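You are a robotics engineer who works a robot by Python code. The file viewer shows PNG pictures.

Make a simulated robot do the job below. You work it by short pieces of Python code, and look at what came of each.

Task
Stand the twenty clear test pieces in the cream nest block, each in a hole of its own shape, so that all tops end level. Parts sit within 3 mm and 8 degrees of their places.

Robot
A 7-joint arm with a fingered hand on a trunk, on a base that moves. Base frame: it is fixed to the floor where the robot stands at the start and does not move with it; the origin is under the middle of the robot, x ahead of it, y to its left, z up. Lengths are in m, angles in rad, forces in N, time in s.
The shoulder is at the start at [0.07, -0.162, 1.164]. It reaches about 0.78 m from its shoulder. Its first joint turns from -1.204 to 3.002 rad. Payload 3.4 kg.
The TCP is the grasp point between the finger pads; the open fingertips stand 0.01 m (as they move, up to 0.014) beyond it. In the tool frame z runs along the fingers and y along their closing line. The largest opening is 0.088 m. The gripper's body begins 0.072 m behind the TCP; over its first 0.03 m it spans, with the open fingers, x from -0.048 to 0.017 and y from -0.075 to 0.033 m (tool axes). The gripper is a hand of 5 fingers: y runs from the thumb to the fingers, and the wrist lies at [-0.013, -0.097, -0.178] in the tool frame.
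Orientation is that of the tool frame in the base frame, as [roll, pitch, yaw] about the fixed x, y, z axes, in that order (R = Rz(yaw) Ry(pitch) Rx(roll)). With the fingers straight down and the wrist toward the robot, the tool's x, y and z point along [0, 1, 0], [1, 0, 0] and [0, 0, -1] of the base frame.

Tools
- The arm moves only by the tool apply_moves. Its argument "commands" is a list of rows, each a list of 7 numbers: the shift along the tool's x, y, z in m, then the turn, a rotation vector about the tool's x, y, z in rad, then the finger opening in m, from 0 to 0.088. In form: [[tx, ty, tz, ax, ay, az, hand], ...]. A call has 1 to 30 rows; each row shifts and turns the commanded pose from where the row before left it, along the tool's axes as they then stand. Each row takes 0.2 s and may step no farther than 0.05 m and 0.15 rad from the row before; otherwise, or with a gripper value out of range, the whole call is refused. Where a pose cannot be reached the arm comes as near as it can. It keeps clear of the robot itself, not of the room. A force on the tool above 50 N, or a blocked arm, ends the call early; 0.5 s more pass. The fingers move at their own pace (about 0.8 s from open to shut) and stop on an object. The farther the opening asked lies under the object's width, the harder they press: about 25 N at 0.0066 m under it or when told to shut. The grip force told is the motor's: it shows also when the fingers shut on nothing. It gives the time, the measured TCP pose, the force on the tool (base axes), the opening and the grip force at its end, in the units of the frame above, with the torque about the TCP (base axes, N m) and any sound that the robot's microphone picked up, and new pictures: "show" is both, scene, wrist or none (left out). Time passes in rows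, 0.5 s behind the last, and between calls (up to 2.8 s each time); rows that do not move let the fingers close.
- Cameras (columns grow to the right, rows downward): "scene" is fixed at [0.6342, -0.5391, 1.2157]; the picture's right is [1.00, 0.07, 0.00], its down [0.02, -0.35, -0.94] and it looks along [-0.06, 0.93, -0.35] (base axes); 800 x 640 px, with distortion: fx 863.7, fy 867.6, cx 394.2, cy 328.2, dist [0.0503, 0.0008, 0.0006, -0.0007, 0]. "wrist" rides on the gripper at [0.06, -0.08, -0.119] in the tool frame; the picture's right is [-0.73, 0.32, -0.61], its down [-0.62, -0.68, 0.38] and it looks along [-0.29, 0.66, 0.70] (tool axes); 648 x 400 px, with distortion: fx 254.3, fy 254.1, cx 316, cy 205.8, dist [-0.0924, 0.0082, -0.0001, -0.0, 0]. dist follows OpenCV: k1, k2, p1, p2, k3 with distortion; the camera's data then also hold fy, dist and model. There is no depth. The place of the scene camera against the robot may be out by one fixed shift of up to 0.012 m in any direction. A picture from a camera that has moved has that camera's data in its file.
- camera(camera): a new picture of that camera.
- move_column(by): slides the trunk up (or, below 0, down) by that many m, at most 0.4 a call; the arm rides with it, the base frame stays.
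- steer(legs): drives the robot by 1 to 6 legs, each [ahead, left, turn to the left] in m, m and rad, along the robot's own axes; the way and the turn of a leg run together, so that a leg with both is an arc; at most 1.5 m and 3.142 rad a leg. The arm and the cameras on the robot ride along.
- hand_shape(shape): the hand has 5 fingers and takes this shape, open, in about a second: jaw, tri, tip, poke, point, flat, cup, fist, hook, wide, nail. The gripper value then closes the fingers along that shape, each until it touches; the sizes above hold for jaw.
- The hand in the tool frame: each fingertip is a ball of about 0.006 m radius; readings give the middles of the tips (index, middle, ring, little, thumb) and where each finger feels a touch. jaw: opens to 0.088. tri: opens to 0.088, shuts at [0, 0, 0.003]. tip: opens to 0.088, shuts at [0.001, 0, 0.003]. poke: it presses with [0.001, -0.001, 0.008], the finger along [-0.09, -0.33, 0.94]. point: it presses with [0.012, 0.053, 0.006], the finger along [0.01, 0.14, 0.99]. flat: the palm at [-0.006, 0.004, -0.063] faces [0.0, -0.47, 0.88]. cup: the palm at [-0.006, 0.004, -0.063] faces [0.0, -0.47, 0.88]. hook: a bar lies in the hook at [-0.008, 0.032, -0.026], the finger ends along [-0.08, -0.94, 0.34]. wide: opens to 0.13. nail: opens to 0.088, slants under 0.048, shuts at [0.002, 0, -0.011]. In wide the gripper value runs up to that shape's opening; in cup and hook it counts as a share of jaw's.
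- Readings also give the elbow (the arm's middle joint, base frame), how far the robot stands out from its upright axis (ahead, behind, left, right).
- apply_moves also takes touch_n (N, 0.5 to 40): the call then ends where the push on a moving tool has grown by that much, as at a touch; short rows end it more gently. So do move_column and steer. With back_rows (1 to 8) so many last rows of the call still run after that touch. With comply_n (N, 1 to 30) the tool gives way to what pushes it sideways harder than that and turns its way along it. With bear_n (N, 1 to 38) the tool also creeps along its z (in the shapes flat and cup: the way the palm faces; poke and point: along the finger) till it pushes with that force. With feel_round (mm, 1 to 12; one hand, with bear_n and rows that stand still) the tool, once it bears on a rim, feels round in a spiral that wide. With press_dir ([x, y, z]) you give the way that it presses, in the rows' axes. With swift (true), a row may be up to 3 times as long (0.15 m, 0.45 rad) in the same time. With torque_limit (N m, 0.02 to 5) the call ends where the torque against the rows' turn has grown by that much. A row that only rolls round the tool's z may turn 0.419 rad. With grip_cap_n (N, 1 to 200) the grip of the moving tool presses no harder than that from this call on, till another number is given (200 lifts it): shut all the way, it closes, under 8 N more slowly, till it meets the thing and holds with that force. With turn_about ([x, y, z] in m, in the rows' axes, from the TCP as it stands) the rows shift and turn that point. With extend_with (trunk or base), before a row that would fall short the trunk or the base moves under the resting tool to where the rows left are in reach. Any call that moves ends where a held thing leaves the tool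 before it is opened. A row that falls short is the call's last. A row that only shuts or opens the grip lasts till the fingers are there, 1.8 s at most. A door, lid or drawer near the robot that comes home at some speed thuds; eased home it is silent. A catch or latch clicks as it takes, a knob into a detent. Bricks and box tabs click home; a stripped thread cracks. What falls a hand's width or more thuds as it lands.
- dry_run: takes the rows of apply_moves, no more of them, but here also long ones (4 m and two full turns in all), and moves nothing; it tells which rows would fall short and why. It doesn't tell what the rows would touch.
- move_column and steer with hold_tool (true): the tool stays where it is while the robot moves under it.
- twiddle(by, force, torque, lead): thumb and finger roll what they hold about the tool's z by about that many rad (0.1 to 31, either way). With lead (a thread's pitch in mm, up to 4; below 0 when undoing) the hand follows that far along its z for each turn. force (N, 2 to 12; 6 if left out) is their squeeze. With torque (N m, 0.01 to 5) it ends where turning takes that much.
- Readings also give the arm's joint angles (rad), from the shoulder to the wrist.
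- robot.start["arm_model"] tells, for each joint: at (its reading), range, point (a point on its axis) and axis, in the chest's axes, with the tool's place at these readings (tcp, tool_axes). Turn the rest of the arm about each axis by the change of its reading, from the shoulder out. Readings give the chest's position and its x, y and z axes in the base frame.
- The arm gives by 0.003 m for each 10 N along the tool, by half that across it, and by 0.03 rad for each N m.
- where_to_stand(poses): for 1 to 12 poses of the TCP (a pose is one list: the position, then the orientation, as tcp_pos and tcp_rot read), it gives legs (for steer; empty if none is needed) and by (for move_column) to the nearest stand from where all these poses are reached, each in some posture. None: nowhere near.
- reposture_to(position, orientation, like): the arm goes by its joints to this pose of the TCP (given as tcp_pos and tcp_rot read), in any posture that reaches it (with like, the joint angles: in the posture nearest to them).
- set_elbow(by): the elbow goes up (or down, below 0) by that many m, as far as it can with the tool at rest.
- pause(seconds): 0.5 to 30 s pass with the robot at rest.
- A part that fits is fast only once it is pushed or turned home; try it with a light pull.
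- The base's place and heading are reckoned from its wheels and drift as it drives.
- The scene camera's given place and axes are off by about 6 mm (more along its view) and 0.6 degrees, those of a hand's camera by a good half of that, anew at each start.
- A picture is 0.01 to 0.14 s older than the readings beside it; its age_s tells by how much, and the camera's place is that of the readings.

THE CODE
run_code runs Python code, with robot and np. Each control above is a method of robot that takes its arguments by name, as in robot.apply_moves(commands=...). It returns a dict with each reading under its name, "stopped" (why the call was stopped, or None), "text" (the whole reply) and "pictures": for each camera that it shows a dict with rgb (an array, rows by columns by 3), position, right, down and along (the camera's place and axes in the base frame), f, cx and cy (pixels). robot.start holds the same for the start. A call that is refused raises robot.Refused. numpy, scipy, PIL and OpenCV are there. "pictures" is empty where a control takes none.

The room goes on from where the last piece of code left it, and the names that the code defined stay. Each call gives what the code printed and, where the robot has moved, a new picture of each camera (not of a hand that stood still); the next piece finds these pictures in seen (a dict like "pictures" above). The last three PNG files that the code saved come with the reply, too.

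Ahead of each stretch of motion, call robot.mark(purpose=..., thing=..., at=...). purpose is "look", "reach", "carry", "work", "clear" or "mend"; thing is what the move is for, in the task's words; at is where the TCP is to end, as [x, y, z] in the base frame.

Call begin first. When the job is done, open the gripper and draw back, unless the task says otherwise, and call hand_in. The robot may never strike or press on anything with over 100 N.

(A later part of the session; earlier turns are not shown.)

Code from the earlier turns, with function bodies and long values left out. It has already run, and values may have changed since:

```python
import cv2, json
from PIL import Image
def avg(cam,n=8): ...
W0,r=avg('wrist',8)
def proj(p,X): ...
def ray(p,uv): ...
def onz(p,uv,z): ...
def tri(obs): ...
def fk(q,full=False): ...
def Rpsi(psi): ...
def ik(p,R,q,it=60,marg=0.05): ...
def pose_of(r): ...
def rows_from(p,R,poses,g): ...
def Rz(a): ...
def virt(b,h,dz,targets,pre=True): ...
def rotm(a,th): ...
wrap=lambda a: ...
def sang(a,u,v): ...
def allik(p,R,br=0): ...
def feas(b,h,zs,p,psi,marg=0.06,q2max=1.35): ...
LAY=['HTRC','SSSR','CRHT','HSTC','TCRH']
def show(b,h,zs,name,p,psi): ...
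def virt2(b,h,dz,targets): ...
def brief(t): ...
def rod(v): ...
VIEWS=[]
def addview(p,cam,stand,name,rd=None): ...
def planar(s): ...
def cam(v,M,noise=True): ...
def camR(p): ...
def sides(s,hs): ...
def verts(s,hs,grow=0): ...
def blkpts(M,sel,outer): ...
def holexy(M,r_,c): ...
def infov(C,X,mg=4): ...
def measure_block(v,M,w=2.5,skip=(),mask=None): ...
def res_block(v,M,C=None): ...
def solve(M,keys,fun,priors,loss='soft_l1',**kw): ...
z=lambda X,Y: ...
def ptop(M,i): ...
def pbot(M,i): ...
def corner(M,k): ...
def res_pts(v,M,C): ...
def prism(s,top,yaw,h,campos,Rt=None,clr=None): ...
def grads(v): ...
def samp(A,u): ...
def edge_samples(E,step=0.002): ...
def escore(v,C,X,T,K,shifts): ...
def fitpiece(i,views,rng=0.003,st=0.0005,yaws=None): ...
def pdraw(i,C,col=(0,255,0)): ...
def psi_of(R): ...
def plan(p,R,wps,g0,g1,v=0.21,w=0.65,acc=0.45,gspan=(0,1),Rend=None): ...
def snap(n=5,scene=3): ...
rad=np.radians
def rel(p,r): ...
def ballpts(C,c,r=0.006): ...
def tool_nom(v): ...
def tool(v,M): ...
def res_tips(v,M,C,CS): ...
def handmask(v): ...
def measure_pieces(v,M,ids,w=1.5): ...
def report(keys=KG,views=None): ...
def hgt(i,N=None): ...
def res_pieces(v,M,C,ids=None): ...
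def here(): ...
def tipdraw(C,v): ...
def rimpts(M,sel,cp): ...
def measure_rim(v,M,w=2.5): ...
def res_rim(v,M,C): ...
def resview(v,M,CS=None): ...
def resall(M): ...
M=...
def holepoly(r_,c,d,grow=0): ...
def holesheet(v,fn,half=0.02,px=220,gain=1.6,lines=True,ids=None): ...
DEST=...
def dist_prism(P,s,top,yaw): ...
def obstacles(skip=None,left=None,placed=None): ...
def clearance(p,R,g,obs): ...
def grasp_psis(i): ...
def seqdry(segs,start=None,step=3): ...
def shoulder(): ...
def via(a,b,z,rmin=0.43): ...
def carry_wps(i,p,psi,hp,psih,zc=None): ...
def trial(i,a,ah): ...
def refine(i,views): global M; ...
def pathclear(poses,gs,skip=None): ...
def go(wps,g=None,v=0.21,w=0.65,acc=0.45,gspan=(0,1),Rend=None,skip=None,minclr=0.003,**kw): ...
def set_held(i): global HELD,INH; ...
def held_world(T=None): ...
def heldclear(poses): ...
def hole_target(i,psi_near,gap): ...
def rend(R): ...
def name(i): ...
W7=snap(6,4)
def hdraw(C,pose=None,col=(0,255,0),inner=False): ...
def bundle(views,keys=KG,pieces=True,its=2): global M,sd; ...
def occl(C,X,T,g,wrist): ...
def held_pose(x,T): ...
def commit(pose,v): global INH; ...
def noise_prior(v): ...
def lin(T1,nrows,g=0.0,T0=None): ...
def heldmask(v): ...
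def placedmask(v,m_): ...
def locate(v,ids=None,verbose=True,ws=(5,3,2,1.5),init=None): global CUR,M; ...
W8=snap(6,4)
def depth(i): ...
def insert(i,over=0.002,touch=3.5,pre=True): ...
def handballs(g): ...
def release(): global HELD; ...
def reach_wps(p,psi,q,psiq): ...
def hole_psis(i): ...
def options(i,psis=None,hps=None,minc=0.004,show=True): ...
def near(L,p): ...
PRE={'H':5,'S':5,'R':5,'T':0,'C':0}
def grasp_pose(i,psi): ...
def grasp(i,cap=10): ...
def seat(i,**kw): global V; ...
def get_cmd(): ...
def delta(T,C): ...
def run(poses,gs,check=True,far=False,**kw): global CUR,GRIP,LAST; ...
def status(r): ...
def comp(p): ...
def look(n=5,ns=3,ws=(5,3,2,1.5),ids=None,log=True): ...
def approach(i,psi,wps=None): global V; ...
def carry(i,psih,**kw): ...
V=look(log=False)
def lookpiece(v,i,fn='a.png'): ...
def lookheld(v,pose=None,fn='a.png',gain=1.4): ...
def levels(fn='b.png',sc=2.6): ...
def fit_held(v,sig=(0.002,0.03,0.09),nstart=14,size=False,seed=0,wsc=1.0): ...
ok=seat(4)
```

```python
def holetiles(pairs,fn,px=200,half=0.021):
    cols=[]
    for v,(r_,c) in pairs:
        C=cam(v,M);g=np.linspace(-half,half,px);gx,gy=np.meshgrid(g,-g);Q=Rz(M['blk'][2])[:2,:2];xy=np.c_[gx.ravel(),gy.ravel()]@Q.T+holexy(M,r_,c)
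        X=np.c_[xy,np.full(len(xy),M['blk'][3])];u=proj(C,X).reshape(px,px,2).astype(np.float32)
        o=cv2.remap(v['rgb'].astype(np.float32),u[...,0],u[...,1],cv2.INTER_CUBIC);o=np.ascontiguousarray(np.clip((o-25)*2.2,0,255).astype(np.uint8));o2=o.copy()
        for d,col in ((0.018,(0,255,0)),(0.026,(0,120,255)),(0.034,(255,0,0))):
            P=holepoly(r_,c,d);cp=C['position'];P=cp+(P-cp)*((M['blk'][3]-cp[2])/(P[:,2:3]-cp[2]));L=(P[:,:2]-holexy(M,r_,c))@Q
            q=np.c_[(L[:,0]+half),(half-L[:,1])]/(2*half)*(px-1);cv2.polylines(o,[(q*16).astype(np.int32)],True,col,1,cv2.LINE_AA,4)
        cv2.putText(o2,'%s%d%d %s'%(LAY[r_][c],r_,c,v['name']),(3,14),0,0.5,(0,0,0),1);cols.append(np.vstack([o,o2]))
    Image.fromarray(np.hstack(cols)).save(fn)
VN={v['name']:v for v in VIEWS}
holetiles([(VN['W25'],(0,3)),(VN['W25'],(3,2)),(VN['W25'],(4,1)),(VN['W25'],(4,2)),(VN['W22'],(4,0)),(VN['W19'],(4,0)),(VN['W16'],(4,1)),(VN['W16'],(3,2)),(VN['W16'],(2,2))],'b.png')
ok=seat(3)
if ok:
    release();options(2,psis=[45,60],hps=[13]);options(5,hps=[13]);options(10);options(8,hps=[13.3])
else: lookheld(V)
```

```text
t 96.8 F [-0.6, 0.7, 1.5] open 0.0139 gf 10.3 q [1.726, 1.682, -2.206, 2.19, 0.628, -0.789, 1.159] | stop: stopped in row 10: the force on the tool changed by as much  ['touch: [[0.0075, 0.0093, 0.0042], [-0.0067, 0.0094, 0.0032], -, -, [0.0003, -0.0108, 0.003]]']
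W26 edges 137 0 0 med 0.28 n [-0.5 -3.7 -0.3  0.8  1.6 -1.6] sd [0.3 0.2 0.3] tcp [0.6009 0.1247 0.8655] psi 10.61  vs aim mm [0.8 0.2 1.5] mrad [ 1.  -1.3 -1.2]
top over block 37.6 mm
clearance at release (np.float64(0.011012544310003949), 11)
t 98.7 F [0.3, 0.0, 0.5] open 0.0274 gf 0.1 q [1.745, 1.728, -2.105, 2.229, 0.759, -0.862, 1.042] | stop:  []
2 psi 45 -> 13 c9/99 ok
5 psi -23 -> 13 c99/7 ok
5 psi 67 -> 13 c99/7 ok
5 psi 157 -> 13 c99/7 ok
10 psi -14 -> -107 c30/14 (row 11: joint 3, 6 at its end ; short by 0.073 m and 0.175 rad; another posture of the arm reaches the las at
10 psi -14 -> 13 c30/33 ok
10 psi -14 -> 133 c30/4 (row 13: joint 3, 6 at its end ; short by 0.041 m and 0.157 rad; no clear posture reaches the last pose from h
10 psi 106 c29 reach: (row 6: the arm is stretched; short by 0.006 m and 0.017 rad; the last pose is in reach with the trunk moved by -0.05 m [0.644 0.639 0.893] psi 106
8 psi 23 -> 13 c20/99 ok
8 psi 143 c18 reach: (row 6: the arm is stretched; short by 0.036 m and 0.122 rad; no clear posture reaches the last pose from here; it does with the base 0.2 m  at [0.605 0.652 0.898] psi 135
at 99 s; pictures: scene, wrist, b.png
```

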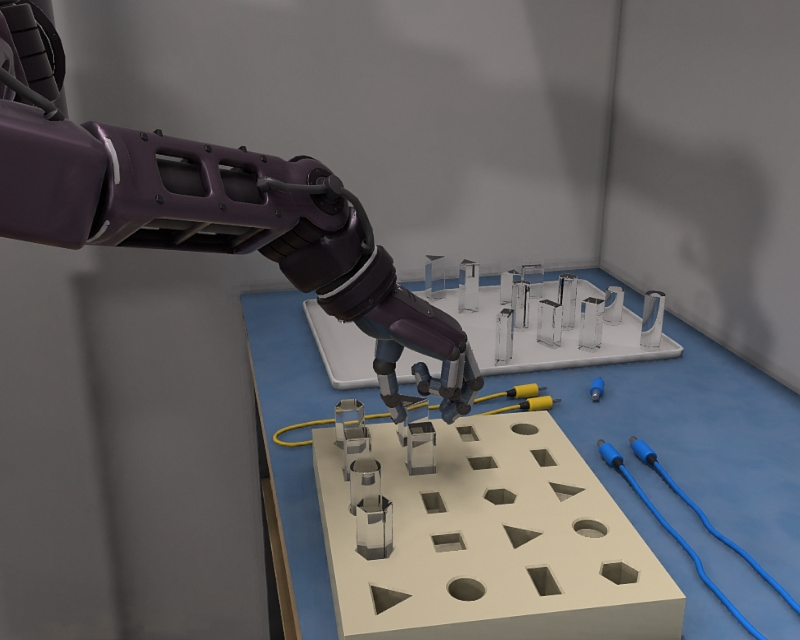

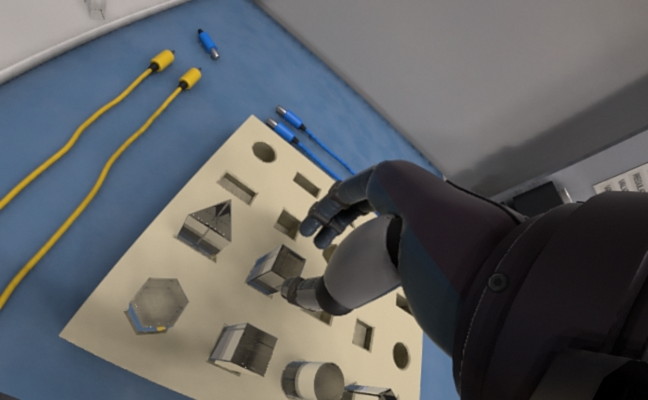

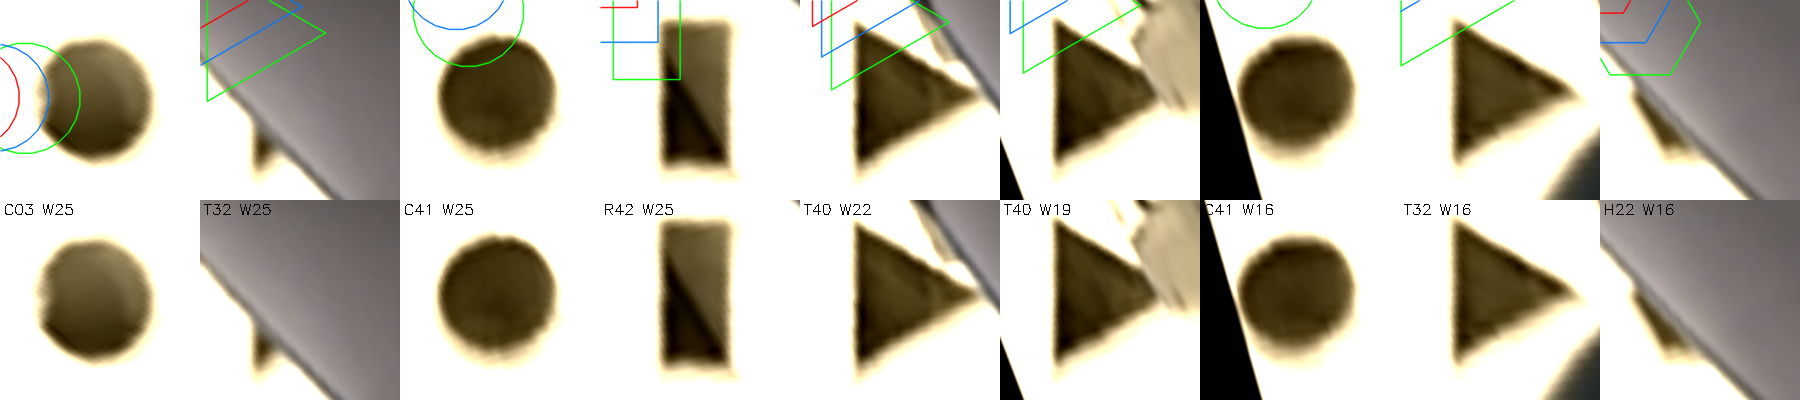

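```python
print([(a,round(clearance(*grasp_pose(2,rad(a)),0.0385,obstacles(2))[0]*1e3)) for a in (15,25,35,45)])
approach(2,30)
holetiles([(W0,k) for k in ((0,3),(4,1),(3,2),(4,0),(2,2),(4,3))]+[(W7,(2,2)),(W8,(2,2))],'b.png')
```

```text
[(15, 25), (25, 20), (35, 14), (45, 8)]
rows 15 clearance 15.8 mm 2
t 102.7 F [0.1, 0.6, 0.4] open 0.0367 gf 0.0 q [1.501, 0.122, -1.869, 1.902, 0.75, -1.429, 1.822] | stop:  []
W27 edges 0 59 282 med 0.44 n [-2.2  1.6 -0.3  2.7  0.3 -0.9] sd [0.2 0.2 0.3] tcp [0.4739 0.5898 0.8864] psi 30.23  vs aim mm [-1.6 -0.2  1.3] mrad [0.7 0.1 4. ]
   true - commanded [-1.8  2.8 -0.6  0.3  6.8  2.8]
piece 2 [0.4758 0.5895] yaw 9.1 change [-0.1  0.1 -2.5] sd [0.1 0.1 5.2]
at 103 s; pictures: scene, wrist, a.png, b.png
```

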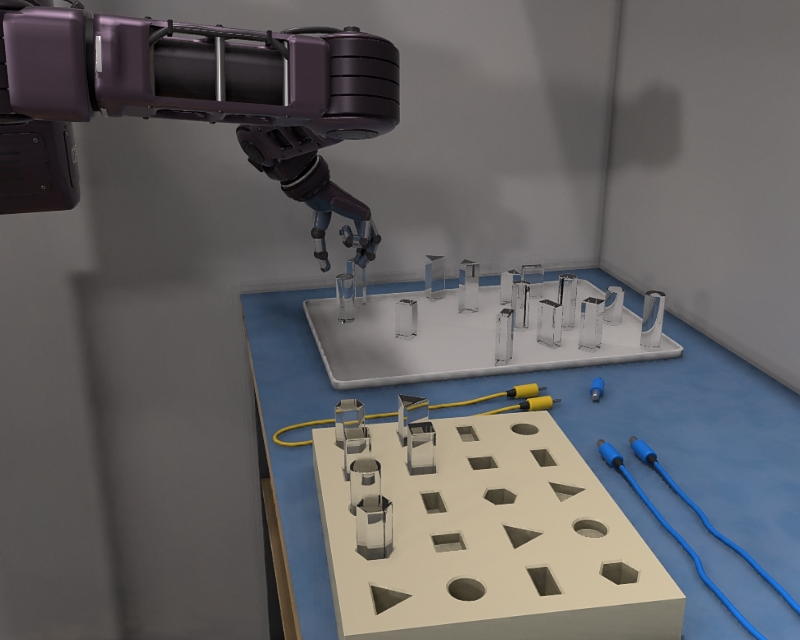

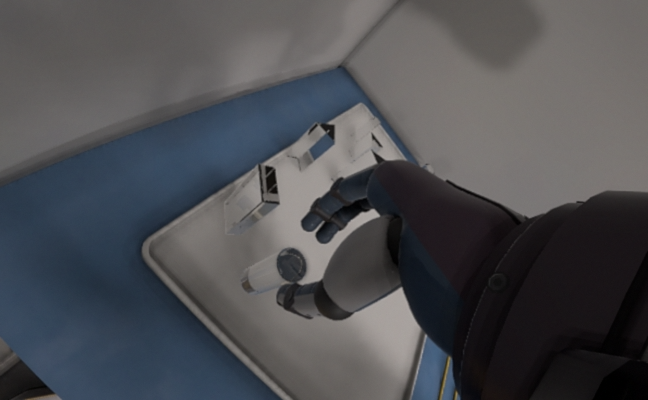

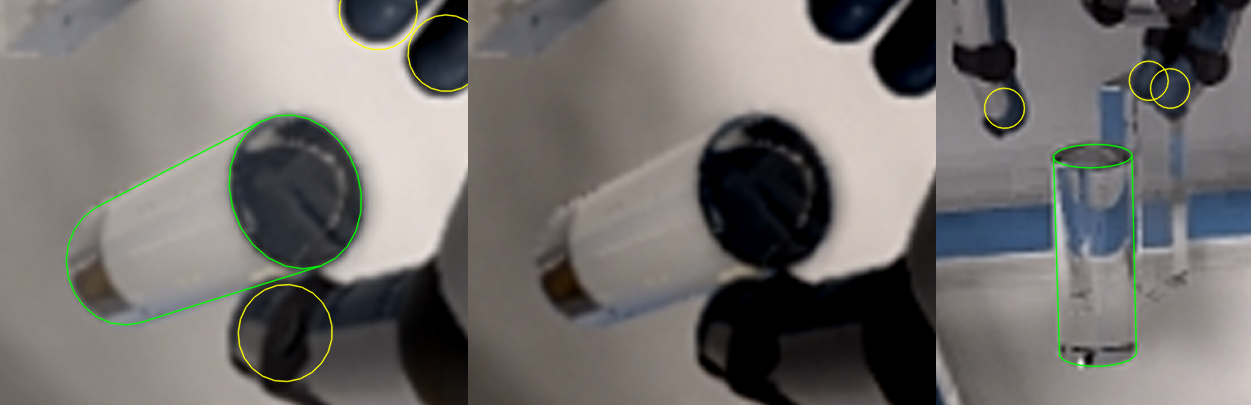

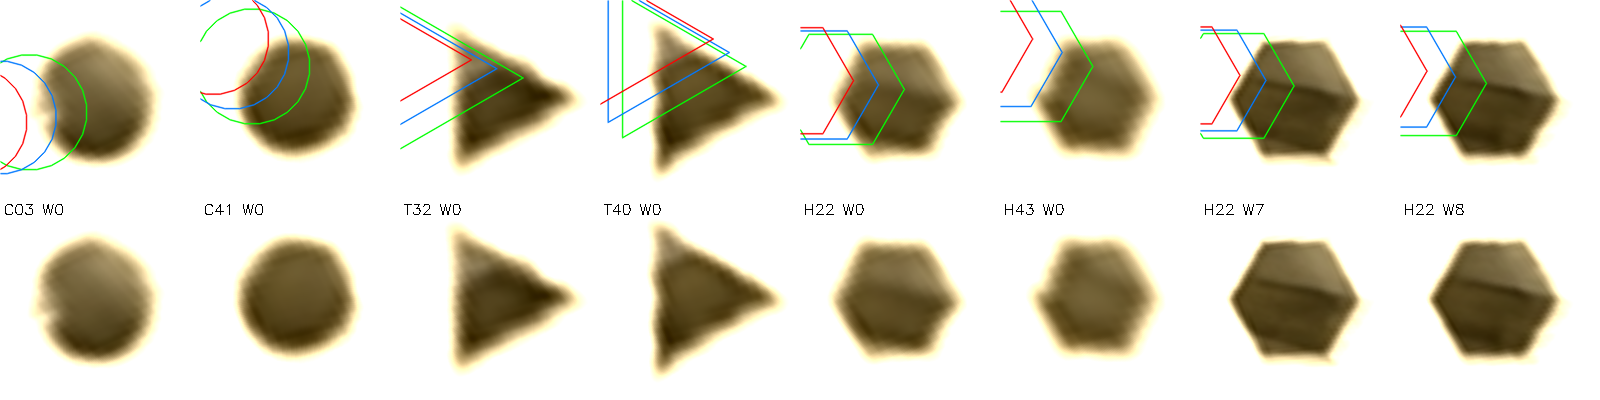

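```python
grasp(2);carry(2,13)
holetiles([(V,k) for k in ((1,3),(1,2),(2,2),(3,2),(4,2),(4,3))],'b.png')
```

```text
clear (np.float64(0.016478403728803773), 1) own 7.5
t 105.6 F [-0.2, -0.3, 0.2] open 0.0178 gf 8.1 q [1.548, 0.063, -2.044, 1.845, 0.738, -1.293, 1.946] | stop:  ['touch: [[0.0054, 0.012, 0.0025], [-0.0061, 0.0121, 0.0029], -, -, [0.0006, -0.0104, 0.0037]]']
rows 16 clear hand 17.9 piece 31.3 1 1
t 109.4 F [-0.4, -0.6, -1.0] open 0.0169 gf 10.6 q [1.763, 1.272, -2.122, 1.902, 0.873, -0.829, 1.145] | stop:  ['touch: [[0.0052, 0.011, 0.0031], [-0.0055, 0.0111, 0.0033], -, -, [0.0003, -0.0107, 0.0036]]']
W28 edges 135 3 118 med 0.39 n [ 0.5 -1.4 -0.5  0.7 -1.9 -3.6] sd [0.3 0.1 0.2] tcp [0.6987 0.2034 0.8988] psi 13.00  vs aim mm [ 3.1 -2.1 -1.4] mrad [-1.1 -2.8 -1.5]
   true - commanded [ 2.4 -2.9 -2.2 -2.5 -1.  -1.3]
  fit -724.5 shift [1.  0.6 1.8] turn [-0.7  2.4 -0. ]  foot [ 2.1 -2.3  9.4]
  fit -724.4 shift [1.  0.6 1.8] turn [-0.8  2.4  0. ]  foot [ 2.1 -2.3  9.4]
  fit -685.4 shift [-0.9  1.4  1.9] turn [-1.9  0.1  0. ]  foot [ 2.3 -2.5  9.5]
in hand [ -0.3   1.6 -11.3] tilt in hand deg [0.2 2.5] | foot - hole mm [ 2.1 -2.3  9.4] tilt deg [2.3 0.8] yaw err -21.4
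at 109 s; pictures: scene, wrist, a.png, b.png
```

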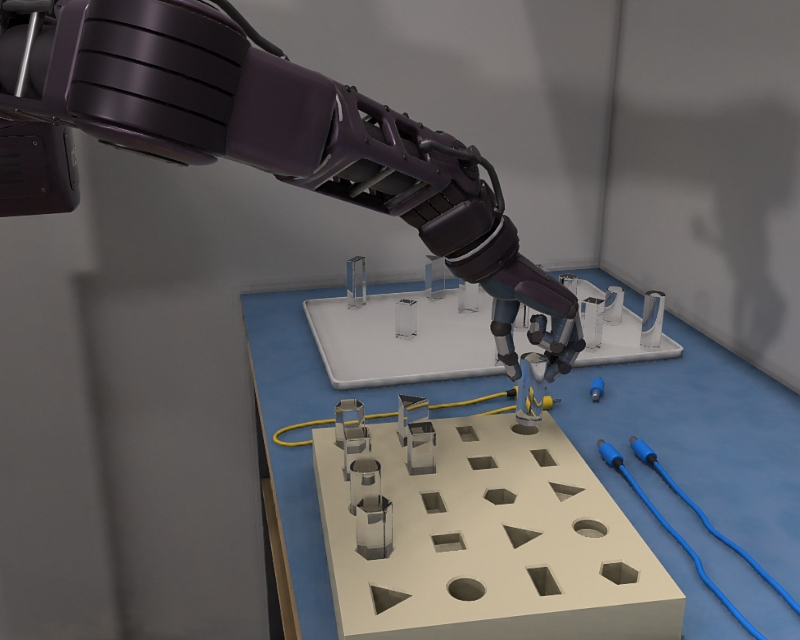

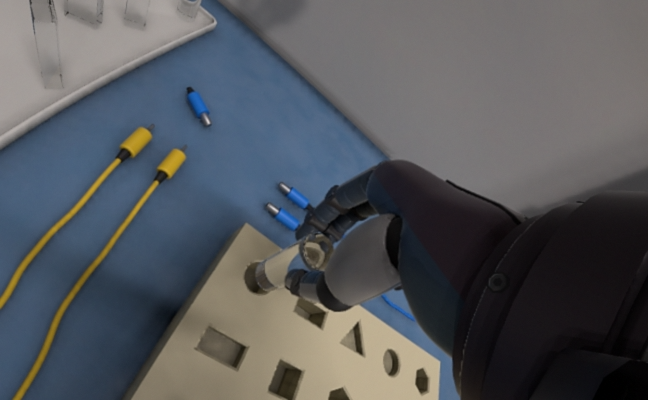

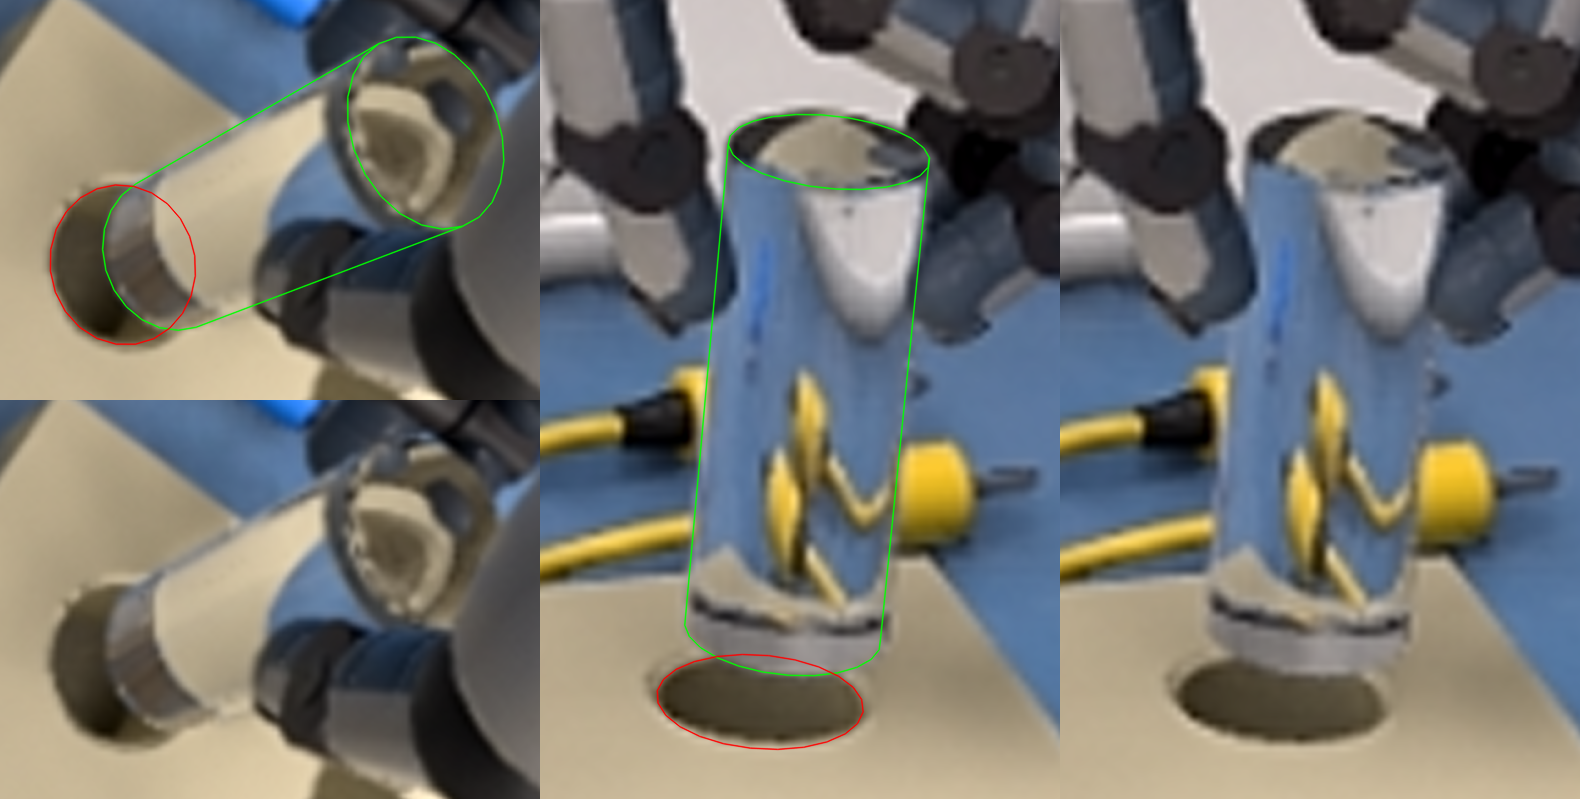

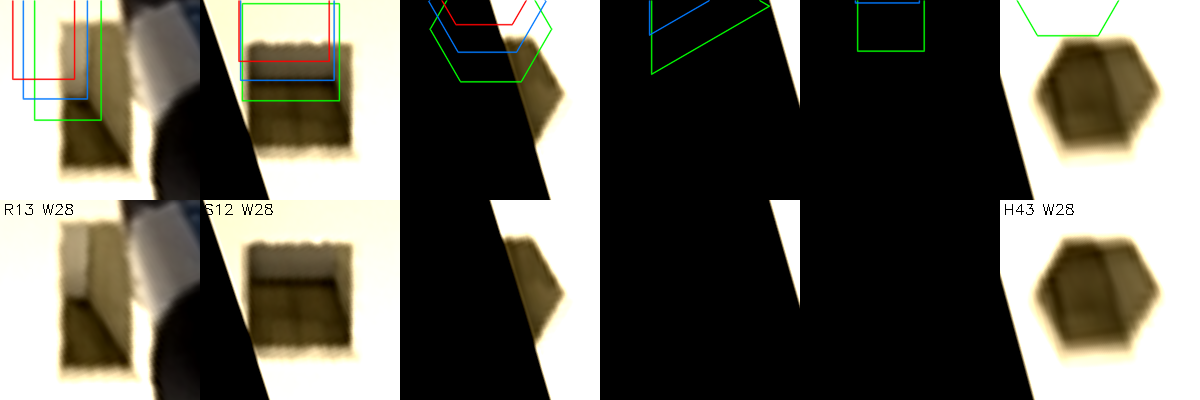

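```python
DEST[12]=(1,3);DEST[1]=(4,2)
ok=seat(2)
if ok:
    release();options(12);approach(12,-17)
else: lookheld(V)
```

```text
t 112.0 F [0.4, 0.1, 0.0] open 0.0168 gf 10.1 q [1.635, 1.262, -2.112, 1.906, 0.663, -0.763, 1.319] | stop: stopped in row 9: the force on the tool changed by as much a ['touch: [[0.0044, 0.0116, 0.0026], [-0.0071, 0.0109, 0.0027], -, -, [-0.0007, -0.0112, 0.0033]]']
W29 edges 79 0 50 med 0.26 n [ 1.3 -1.7 -1.4  0.8 -2.  -1.7] sd [0.3 0.1 0.3] tcp [0.6934 0.2061 0.8639] psi 12.99  vs aim mm [-1.1  1.2  2.3] mrad [ 5.  -1.1 -1.3]
top over block 38.4 mm
clearance at release (1, None)
t 113.9 F [-0.3, -0.2, 0.1] open 0.0279 gf 0.2 q [1.7, 1.293, -2.087, 1.941, 0.756, -0.813, 1.232] | stop:  []
12 psi -18 -> 13 c53/33 ok
12 psi 162 c56 reach: (row 7: joint 5, 6 at its end ; short by 0.038 m and 0.367 rad; no clear posture reaches the last pose from here; it d at [0.689 0.448 0.892] psi 160
rows 8 clearance 15.4 mm 12
t 116.0 F [-0.3, 1.2, -0.2] open 0.0285 gf 0.0 q [1.71, 0.34, -2.155, 1.513, 1.096, -1.276, 2.053] | stop:  []
W30 edges 5 46 335 med 0.54 n [ 0.7  1.4 -1.4  1.5 -2.1  1.9] sd [0.2 0.2 0.2] tcp [0.6894 0.4514 0.8852] psi -16.87  vs aim mm [ 0.9 -0.8  0.1] mrad [0.2 0.4 1.9]
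   true - commanded [ 1.1  1.8 -1.7  0.1 -0.6  0.6]
piece 12 [0.6886 0.4523] yaw 160.8 change [-0.   0.  -1.2] sd [0.1 0.2 0.6]
at 116 s; pictures: scene, wrist, a.png
```

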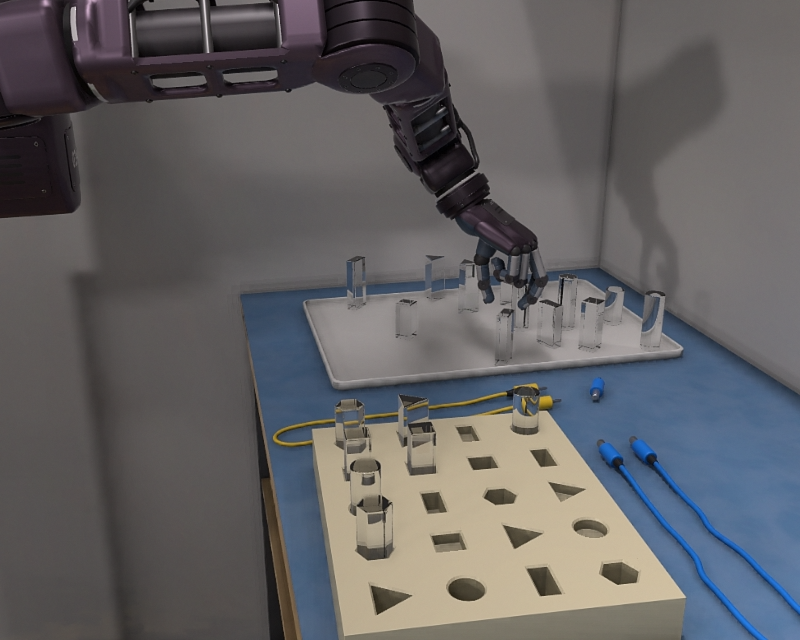

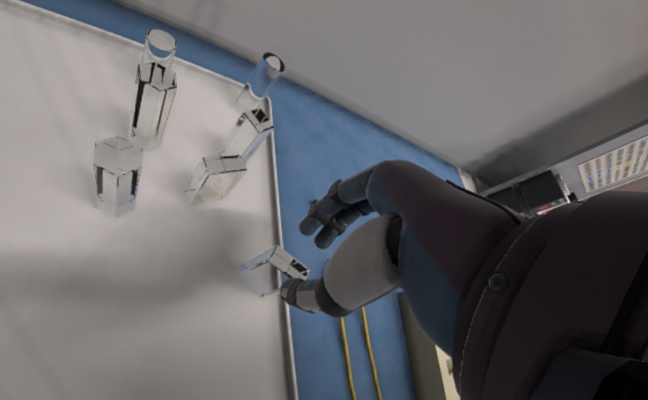

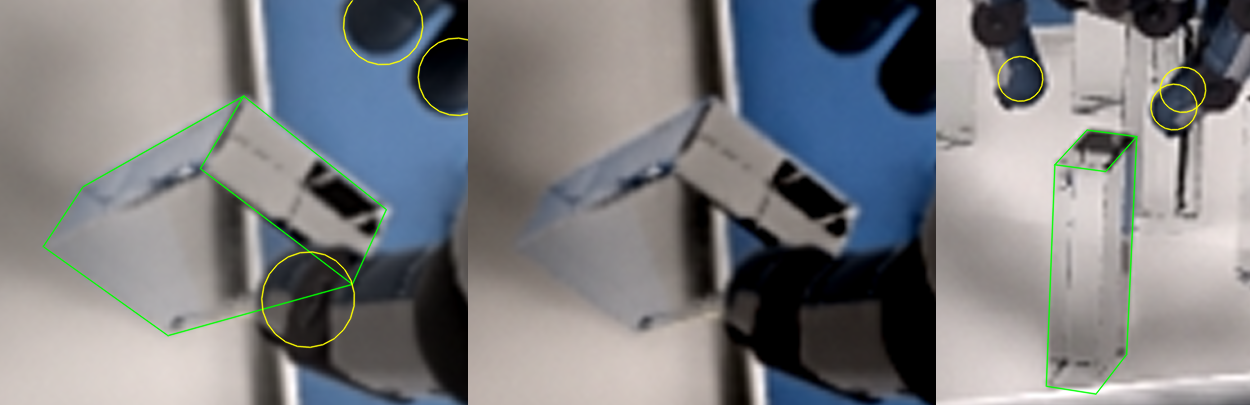

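```python
PRE.update(S=0,R=0)
grasp(12);carry(12,13)
```

```text
clear (np.float64(0.05312506667848294), 16) own 7.0
t 119.6 F [0.3, -0.1, 0.3] open 0.01 gf 10.2 q [1.637, 0.316, -2.162, 1.463, 1.054, -1.271, 2.108] | stop:  ['touch: [[0.0068, 0.0075, 0.0028], [-0.0074, 0.007, 0.0027], -, -, [-0.0004, -0.0075, 0.0017]]']
rows 12 clear hand 38.0 piece 17.0 2 2
t 123.0 F [-0.5, 0.5, -0.4] open 0.0101 gf 10.4 q [1.841, 1.382, -2.178, 1.833, 0.998, -0.749, 0.918] | stop:  ['touch: [[0.0074, 0.007, 0.003], [-0.0069, 0.0074, 0.0032], -, -, [0.0003, -0.0065, 0.0021]]']
W31 edges 120 0 0 med 0.26 n [ 1.5 -2.2 -0.5  1.4  0.4 -2.3] sd [0.5 0.3 0.2] tcp [0.7075 0.1508 0.9007] psi 13.18  vs aim mm [-1.1  0.4  0.5] mrad [ 2.   2.6 -2.1]
   true - commanded [ 0.8 -3.  -1.3 -1.1  2.7 -3.3]
  fit -1036.7 shift [0.9 1.3 1.4] turn [-1.6  1.4 -2.1]  foot [-1.7  0.4 11. ]
  fit -1036.7 shift [0.8 1.3 1.4] turn [-1.6  1.4 -2.1]  foot [-1.7  0.4 11. ]
  fit -1030.5 shift [0.3 0.7 1.4] turn [-0.9  0.7 -1.4]  foot [-1.6  0.4 10.9]
in hand [  1.4   1.5 -10.9] tilt in hand deg [1.2 1.7] | foot - hole mm [-1.7  0.4 11. ] tilt deg [1.6 1.4] yaw err -2.2
at 123 s; pictures: scene, wrist, a.png
```

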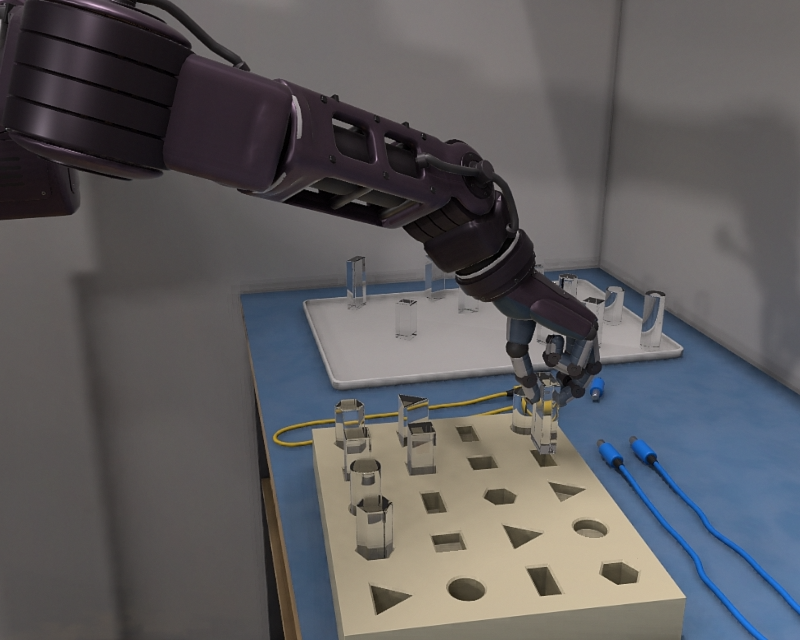

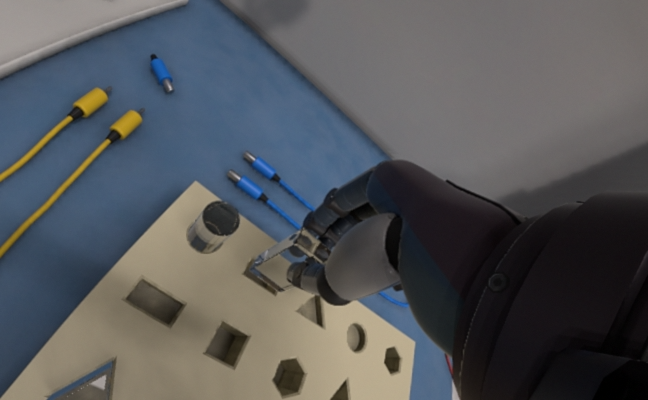

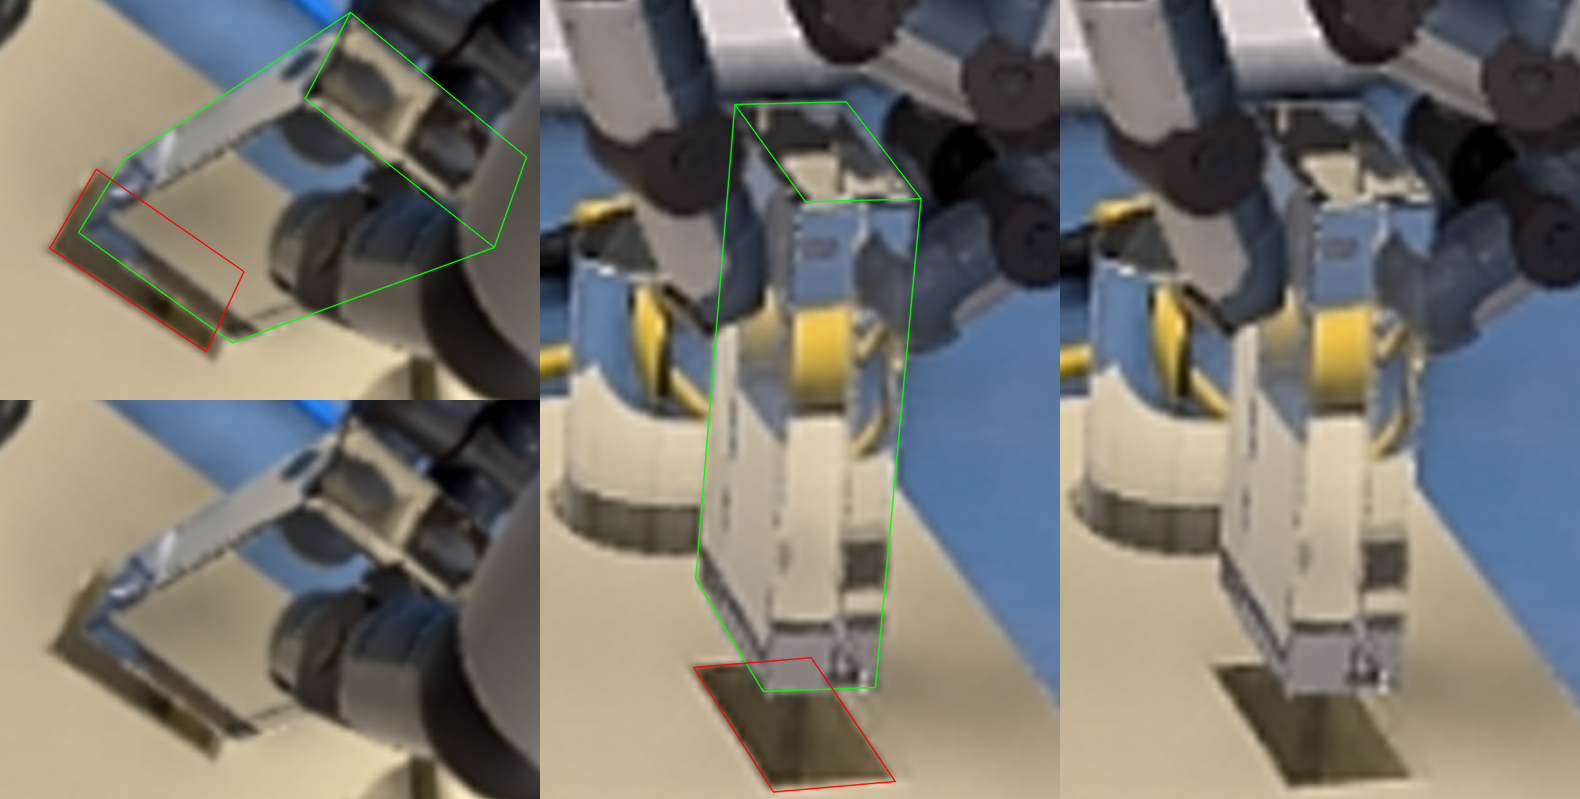

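```python
ok=seat(12)
if ok:
    release();options(16);approach(16,37.5)
else: lookheld(V)
```

```text
t 125.8 F [-0.6, 0.0, 0.9] open 0.0098 gf 9.7 q [1.723, 1.365, -2.189, 1.78, 0.888, -0.586, 0.986] | stop: stopped in row 10: the force on the tool changed by as much  ['touch: [[0.0079, 0.0069, 0.0035], [-0.0073, 0.0075, 0.0032], -, -, [0.0012, -0.007, 0.0018]]']
W32 edges 93 0 0 med 0.21 n [ 1.8 -2.7 -1.2 -0.   0.6 -1.9] sd [0.4 0.3 0.2] tcp [0.7086 0.1495 0.864 ] psi 15.42  vs aim mm [0.9 0.5 2. ] mrad [-1.4 -0.6  0.5]
top over block 38.1 mm
clearance at release (np.float64(0.033250041210538914), 2)
t 127.8 F [-0.2, -0.6, -0.6] open 0.0191 gf 0.1 q [1.787, 1.398, -2.157, 1.815, 0.981, -0.665, 0.887] | stop:  []
16 psi 37 -> 13 c10/11 ok
rows 11 clearance 15.5 mm 16
t 131.2 F [0.2, -0.4, -0.2] open 0.0278 gf 0.1 q [1.527, 0.372, -1.943, 1.11, 1.244, -0.667, 0.771] | stop:  []
W33 edges 0 44 340 med 0.53 n [ 1.4  1.7 -2.   3.  -0.6 -2.2] sd [0.2 0.2 0.2] tcp [0.7501 0.514  0.8769] psi 36.67  vs aim mm [ 0.7  0.2 -0.2] mrad [ 6.  -2.3 -5.7]
   true - commanded [ 1.7  1.8 -1.   6.  -2.3 -4.8]
piece 16 [0.7495 0.5136] yaw 37.1 change [ 0.2 -0.3  0.1] sd [0.1 0.1 0.9]
at 131 s; pictures: scene, wrist, a.png
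```

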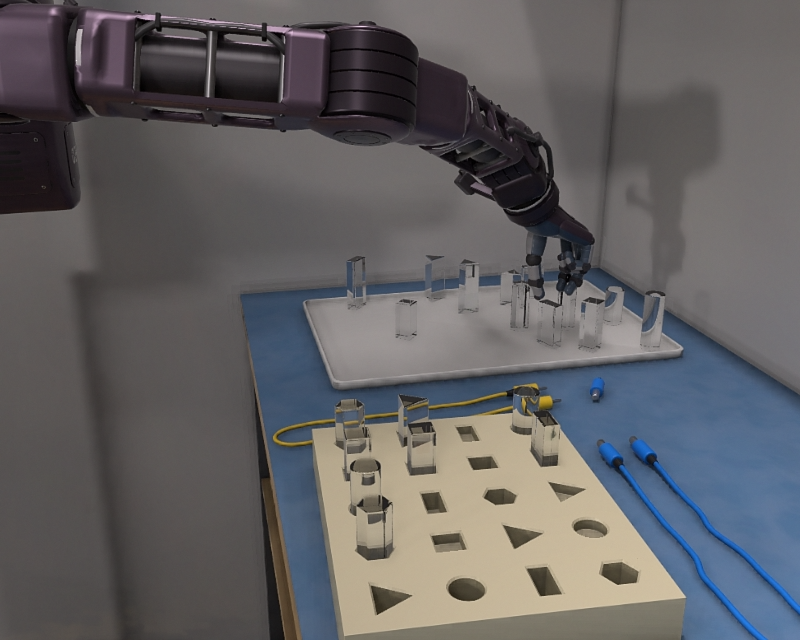

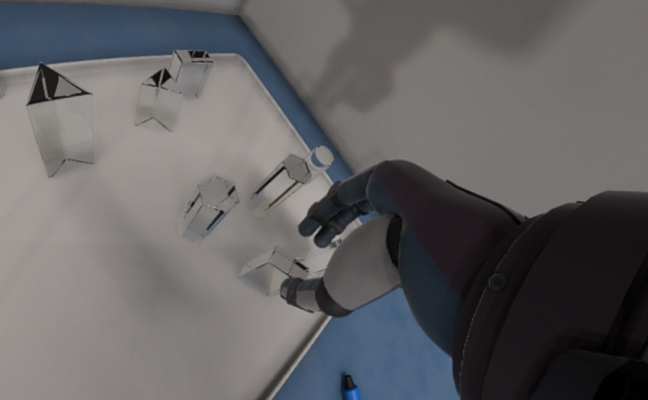

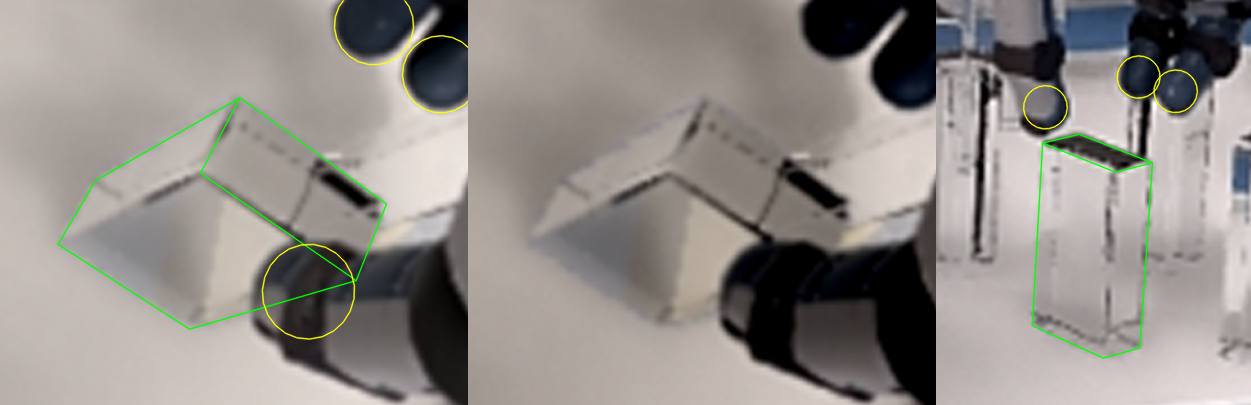

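```python
grasp(16);carry(16,14)
```

```text
clear (np.float64(0.010146476928562543), 18) own 7.0
t 134.0 F [0.1, -0.7, -0.7] open 0.0105 gf 10.1 q [1.464, 0.347, -1.941, 1.049, 1.222, -0.627, 0.754] | stop:  ['touch: [[0.0083, 0.0061, 0.0025], [-0.0086, 0.0071, 0.0035], -, -, [0.0, -0.0061, 0.0017]]']
rows 16 clear hand 14.2 piece 16.3 18 3
t 138.4 F [-0.3, 0.3, -0.1] open 0.0104 gf 10.1 q [1.829, 1.822, -2.136, 2.079, 0.953, -0.777, 0.681] | stop:  ['touch: [[0.008, 0.0065, 0.0032], [-0.0073, 0.0071, 0.0031], -, -, [-0.0001, -0.008, 0.0027]]']
W34 edges 137 0 0 med 0.19 n [ 0.4 -4.4 -1.1  1.6  2.  -1.1] sd [0.3 0.3 0.2] tcp [0.6144 0.0698 0.8933] psi 13.20  vs aim mm [ 1.8 -0.5  1.2] mrad [ 1.8 -1.  -1.7]
   true - commanded [ 0.5 -3.6  1.5 -0.2  0.6 -1.7]
  fit -993.6 shift [ 0.   0.4 -0.1] turn [-0.6  2.1  2. ]  foot [ 0.3 -0.4 10.1]
  fit -993.3 shift [ 0.   0.4 -0.1] turn [-0.6  2.1  2. ]  foot [ 0.3 -0.4 10.1]
  fit -985.9 shift [-0.2  0.3 -0.2] turn [-0.2  1.8  1.7]  foot [ 0.3 -0.2 10. ]
in hand [ 0.5  0.6 -9.4] tilt in hand deg [0.1 2.2] | foot - hole mm [ 0.3 -0.4 10.1] tilt deg [2.  0.5] yaw err 1.9
at 138 s; pictures: scene, wrist, a.png
```

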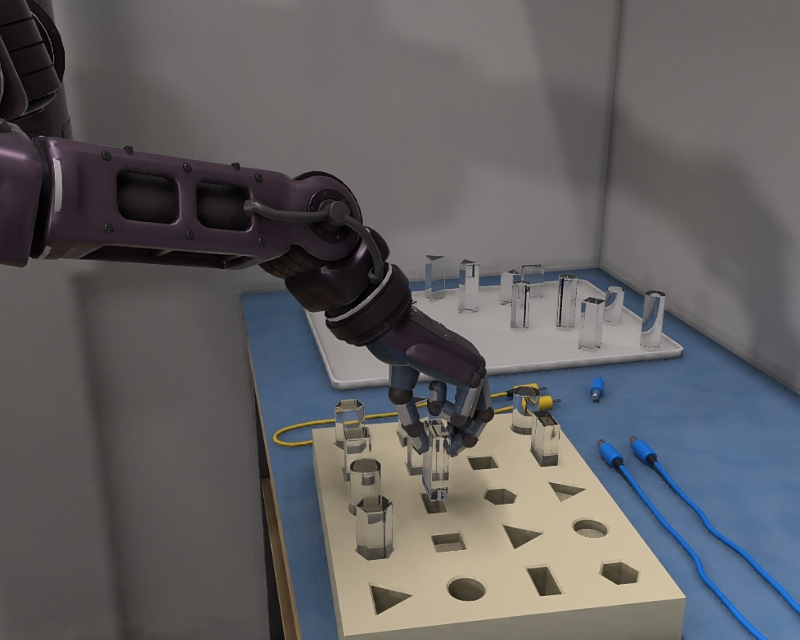

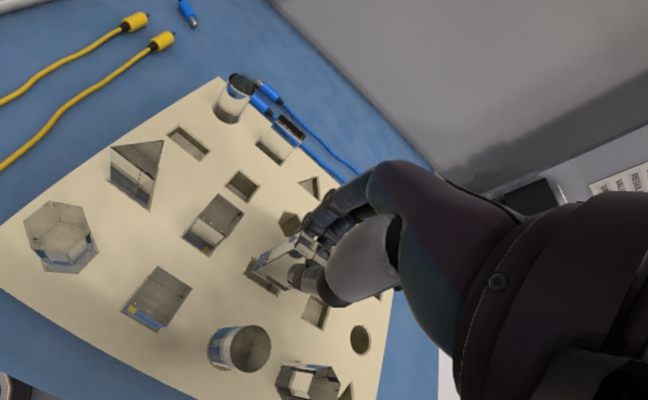

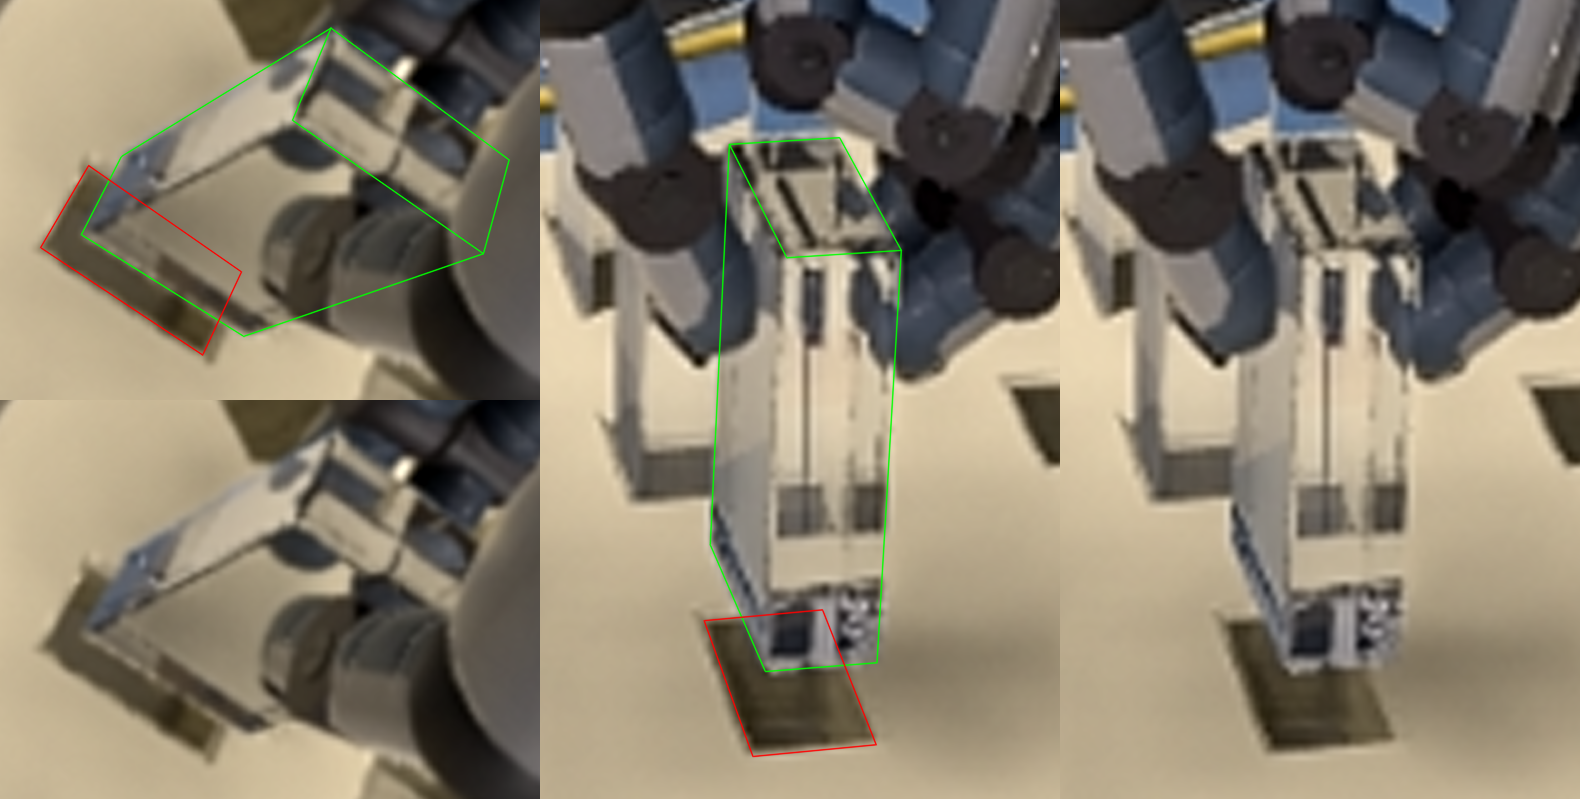

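```python
ok=seat(16)
if ok:
    release();approach(5,67)
else: lookheld(V)
```

```text
t 140.7 F [0.7, 0.5, 1.6] open 0.0103 gf 10.8 q [1.723, 1.787, -2.187, 2.07, 0.728, -0.653, 0.915] | stop: stopped in row 7: the force on the tool changed by as much a ['touch: [[0.0073, 0.0064, 0.0032], [-0.0067, 0.0056, 0.003], -, -, [0.0, -0.008, 0.0021]]']
W35 edges 107 0 0 med 0.24 n [-0.4 -3.3 -0.6 -0.2  1.  -1.2] sd [0.3 0.3 0.2] tcp [0.6121 0.0705 0.8648] psi 11.50  vs aim mm [-0.3  0.6  1.4] mrad [-0.9 -2.3  3.3]
top over block 37.4 mm
clearance at release (np.float64(0.010000170632871824), 4)
t 142.6 F [-0.3, -0.7, -0.1] open 0.0219 gf 0.1 q [1.71, 1.827, -2.068, 2.114, 0.845, -0.731, 0.81] | stop:  []
rows 14 clearance 15.5 mm 5
t 146.0 F [-0.4, -0.8, 0.4] open 0.0368 gf 0.0 q [1.545, 0.517, -1.936, 1.819, 0.935, -0.71, 0.866] | stop:  []
W36 edges 0 64 176 med 0.37 n [-0.1  0.3 -0.8  0.6  3.4 -0.3] sd [0.2 0.3 0.2] tcp [0.5635 0.5304 0.8725] psi 67.12  vs aim mm [ 0.1 -1.   3.5] mrad [ 2.2 -0.1  4.4]
   true - commanded [0.2 1.5 1.4 3.  1.7 2.8]
piece 5 [0.5635 0.5313] yaw 68.0 change [ 0.2 -0.1  1.1] sd [0.1 0.1 0.9]
at 146 s; pictures: scene, wrist, a.png
```

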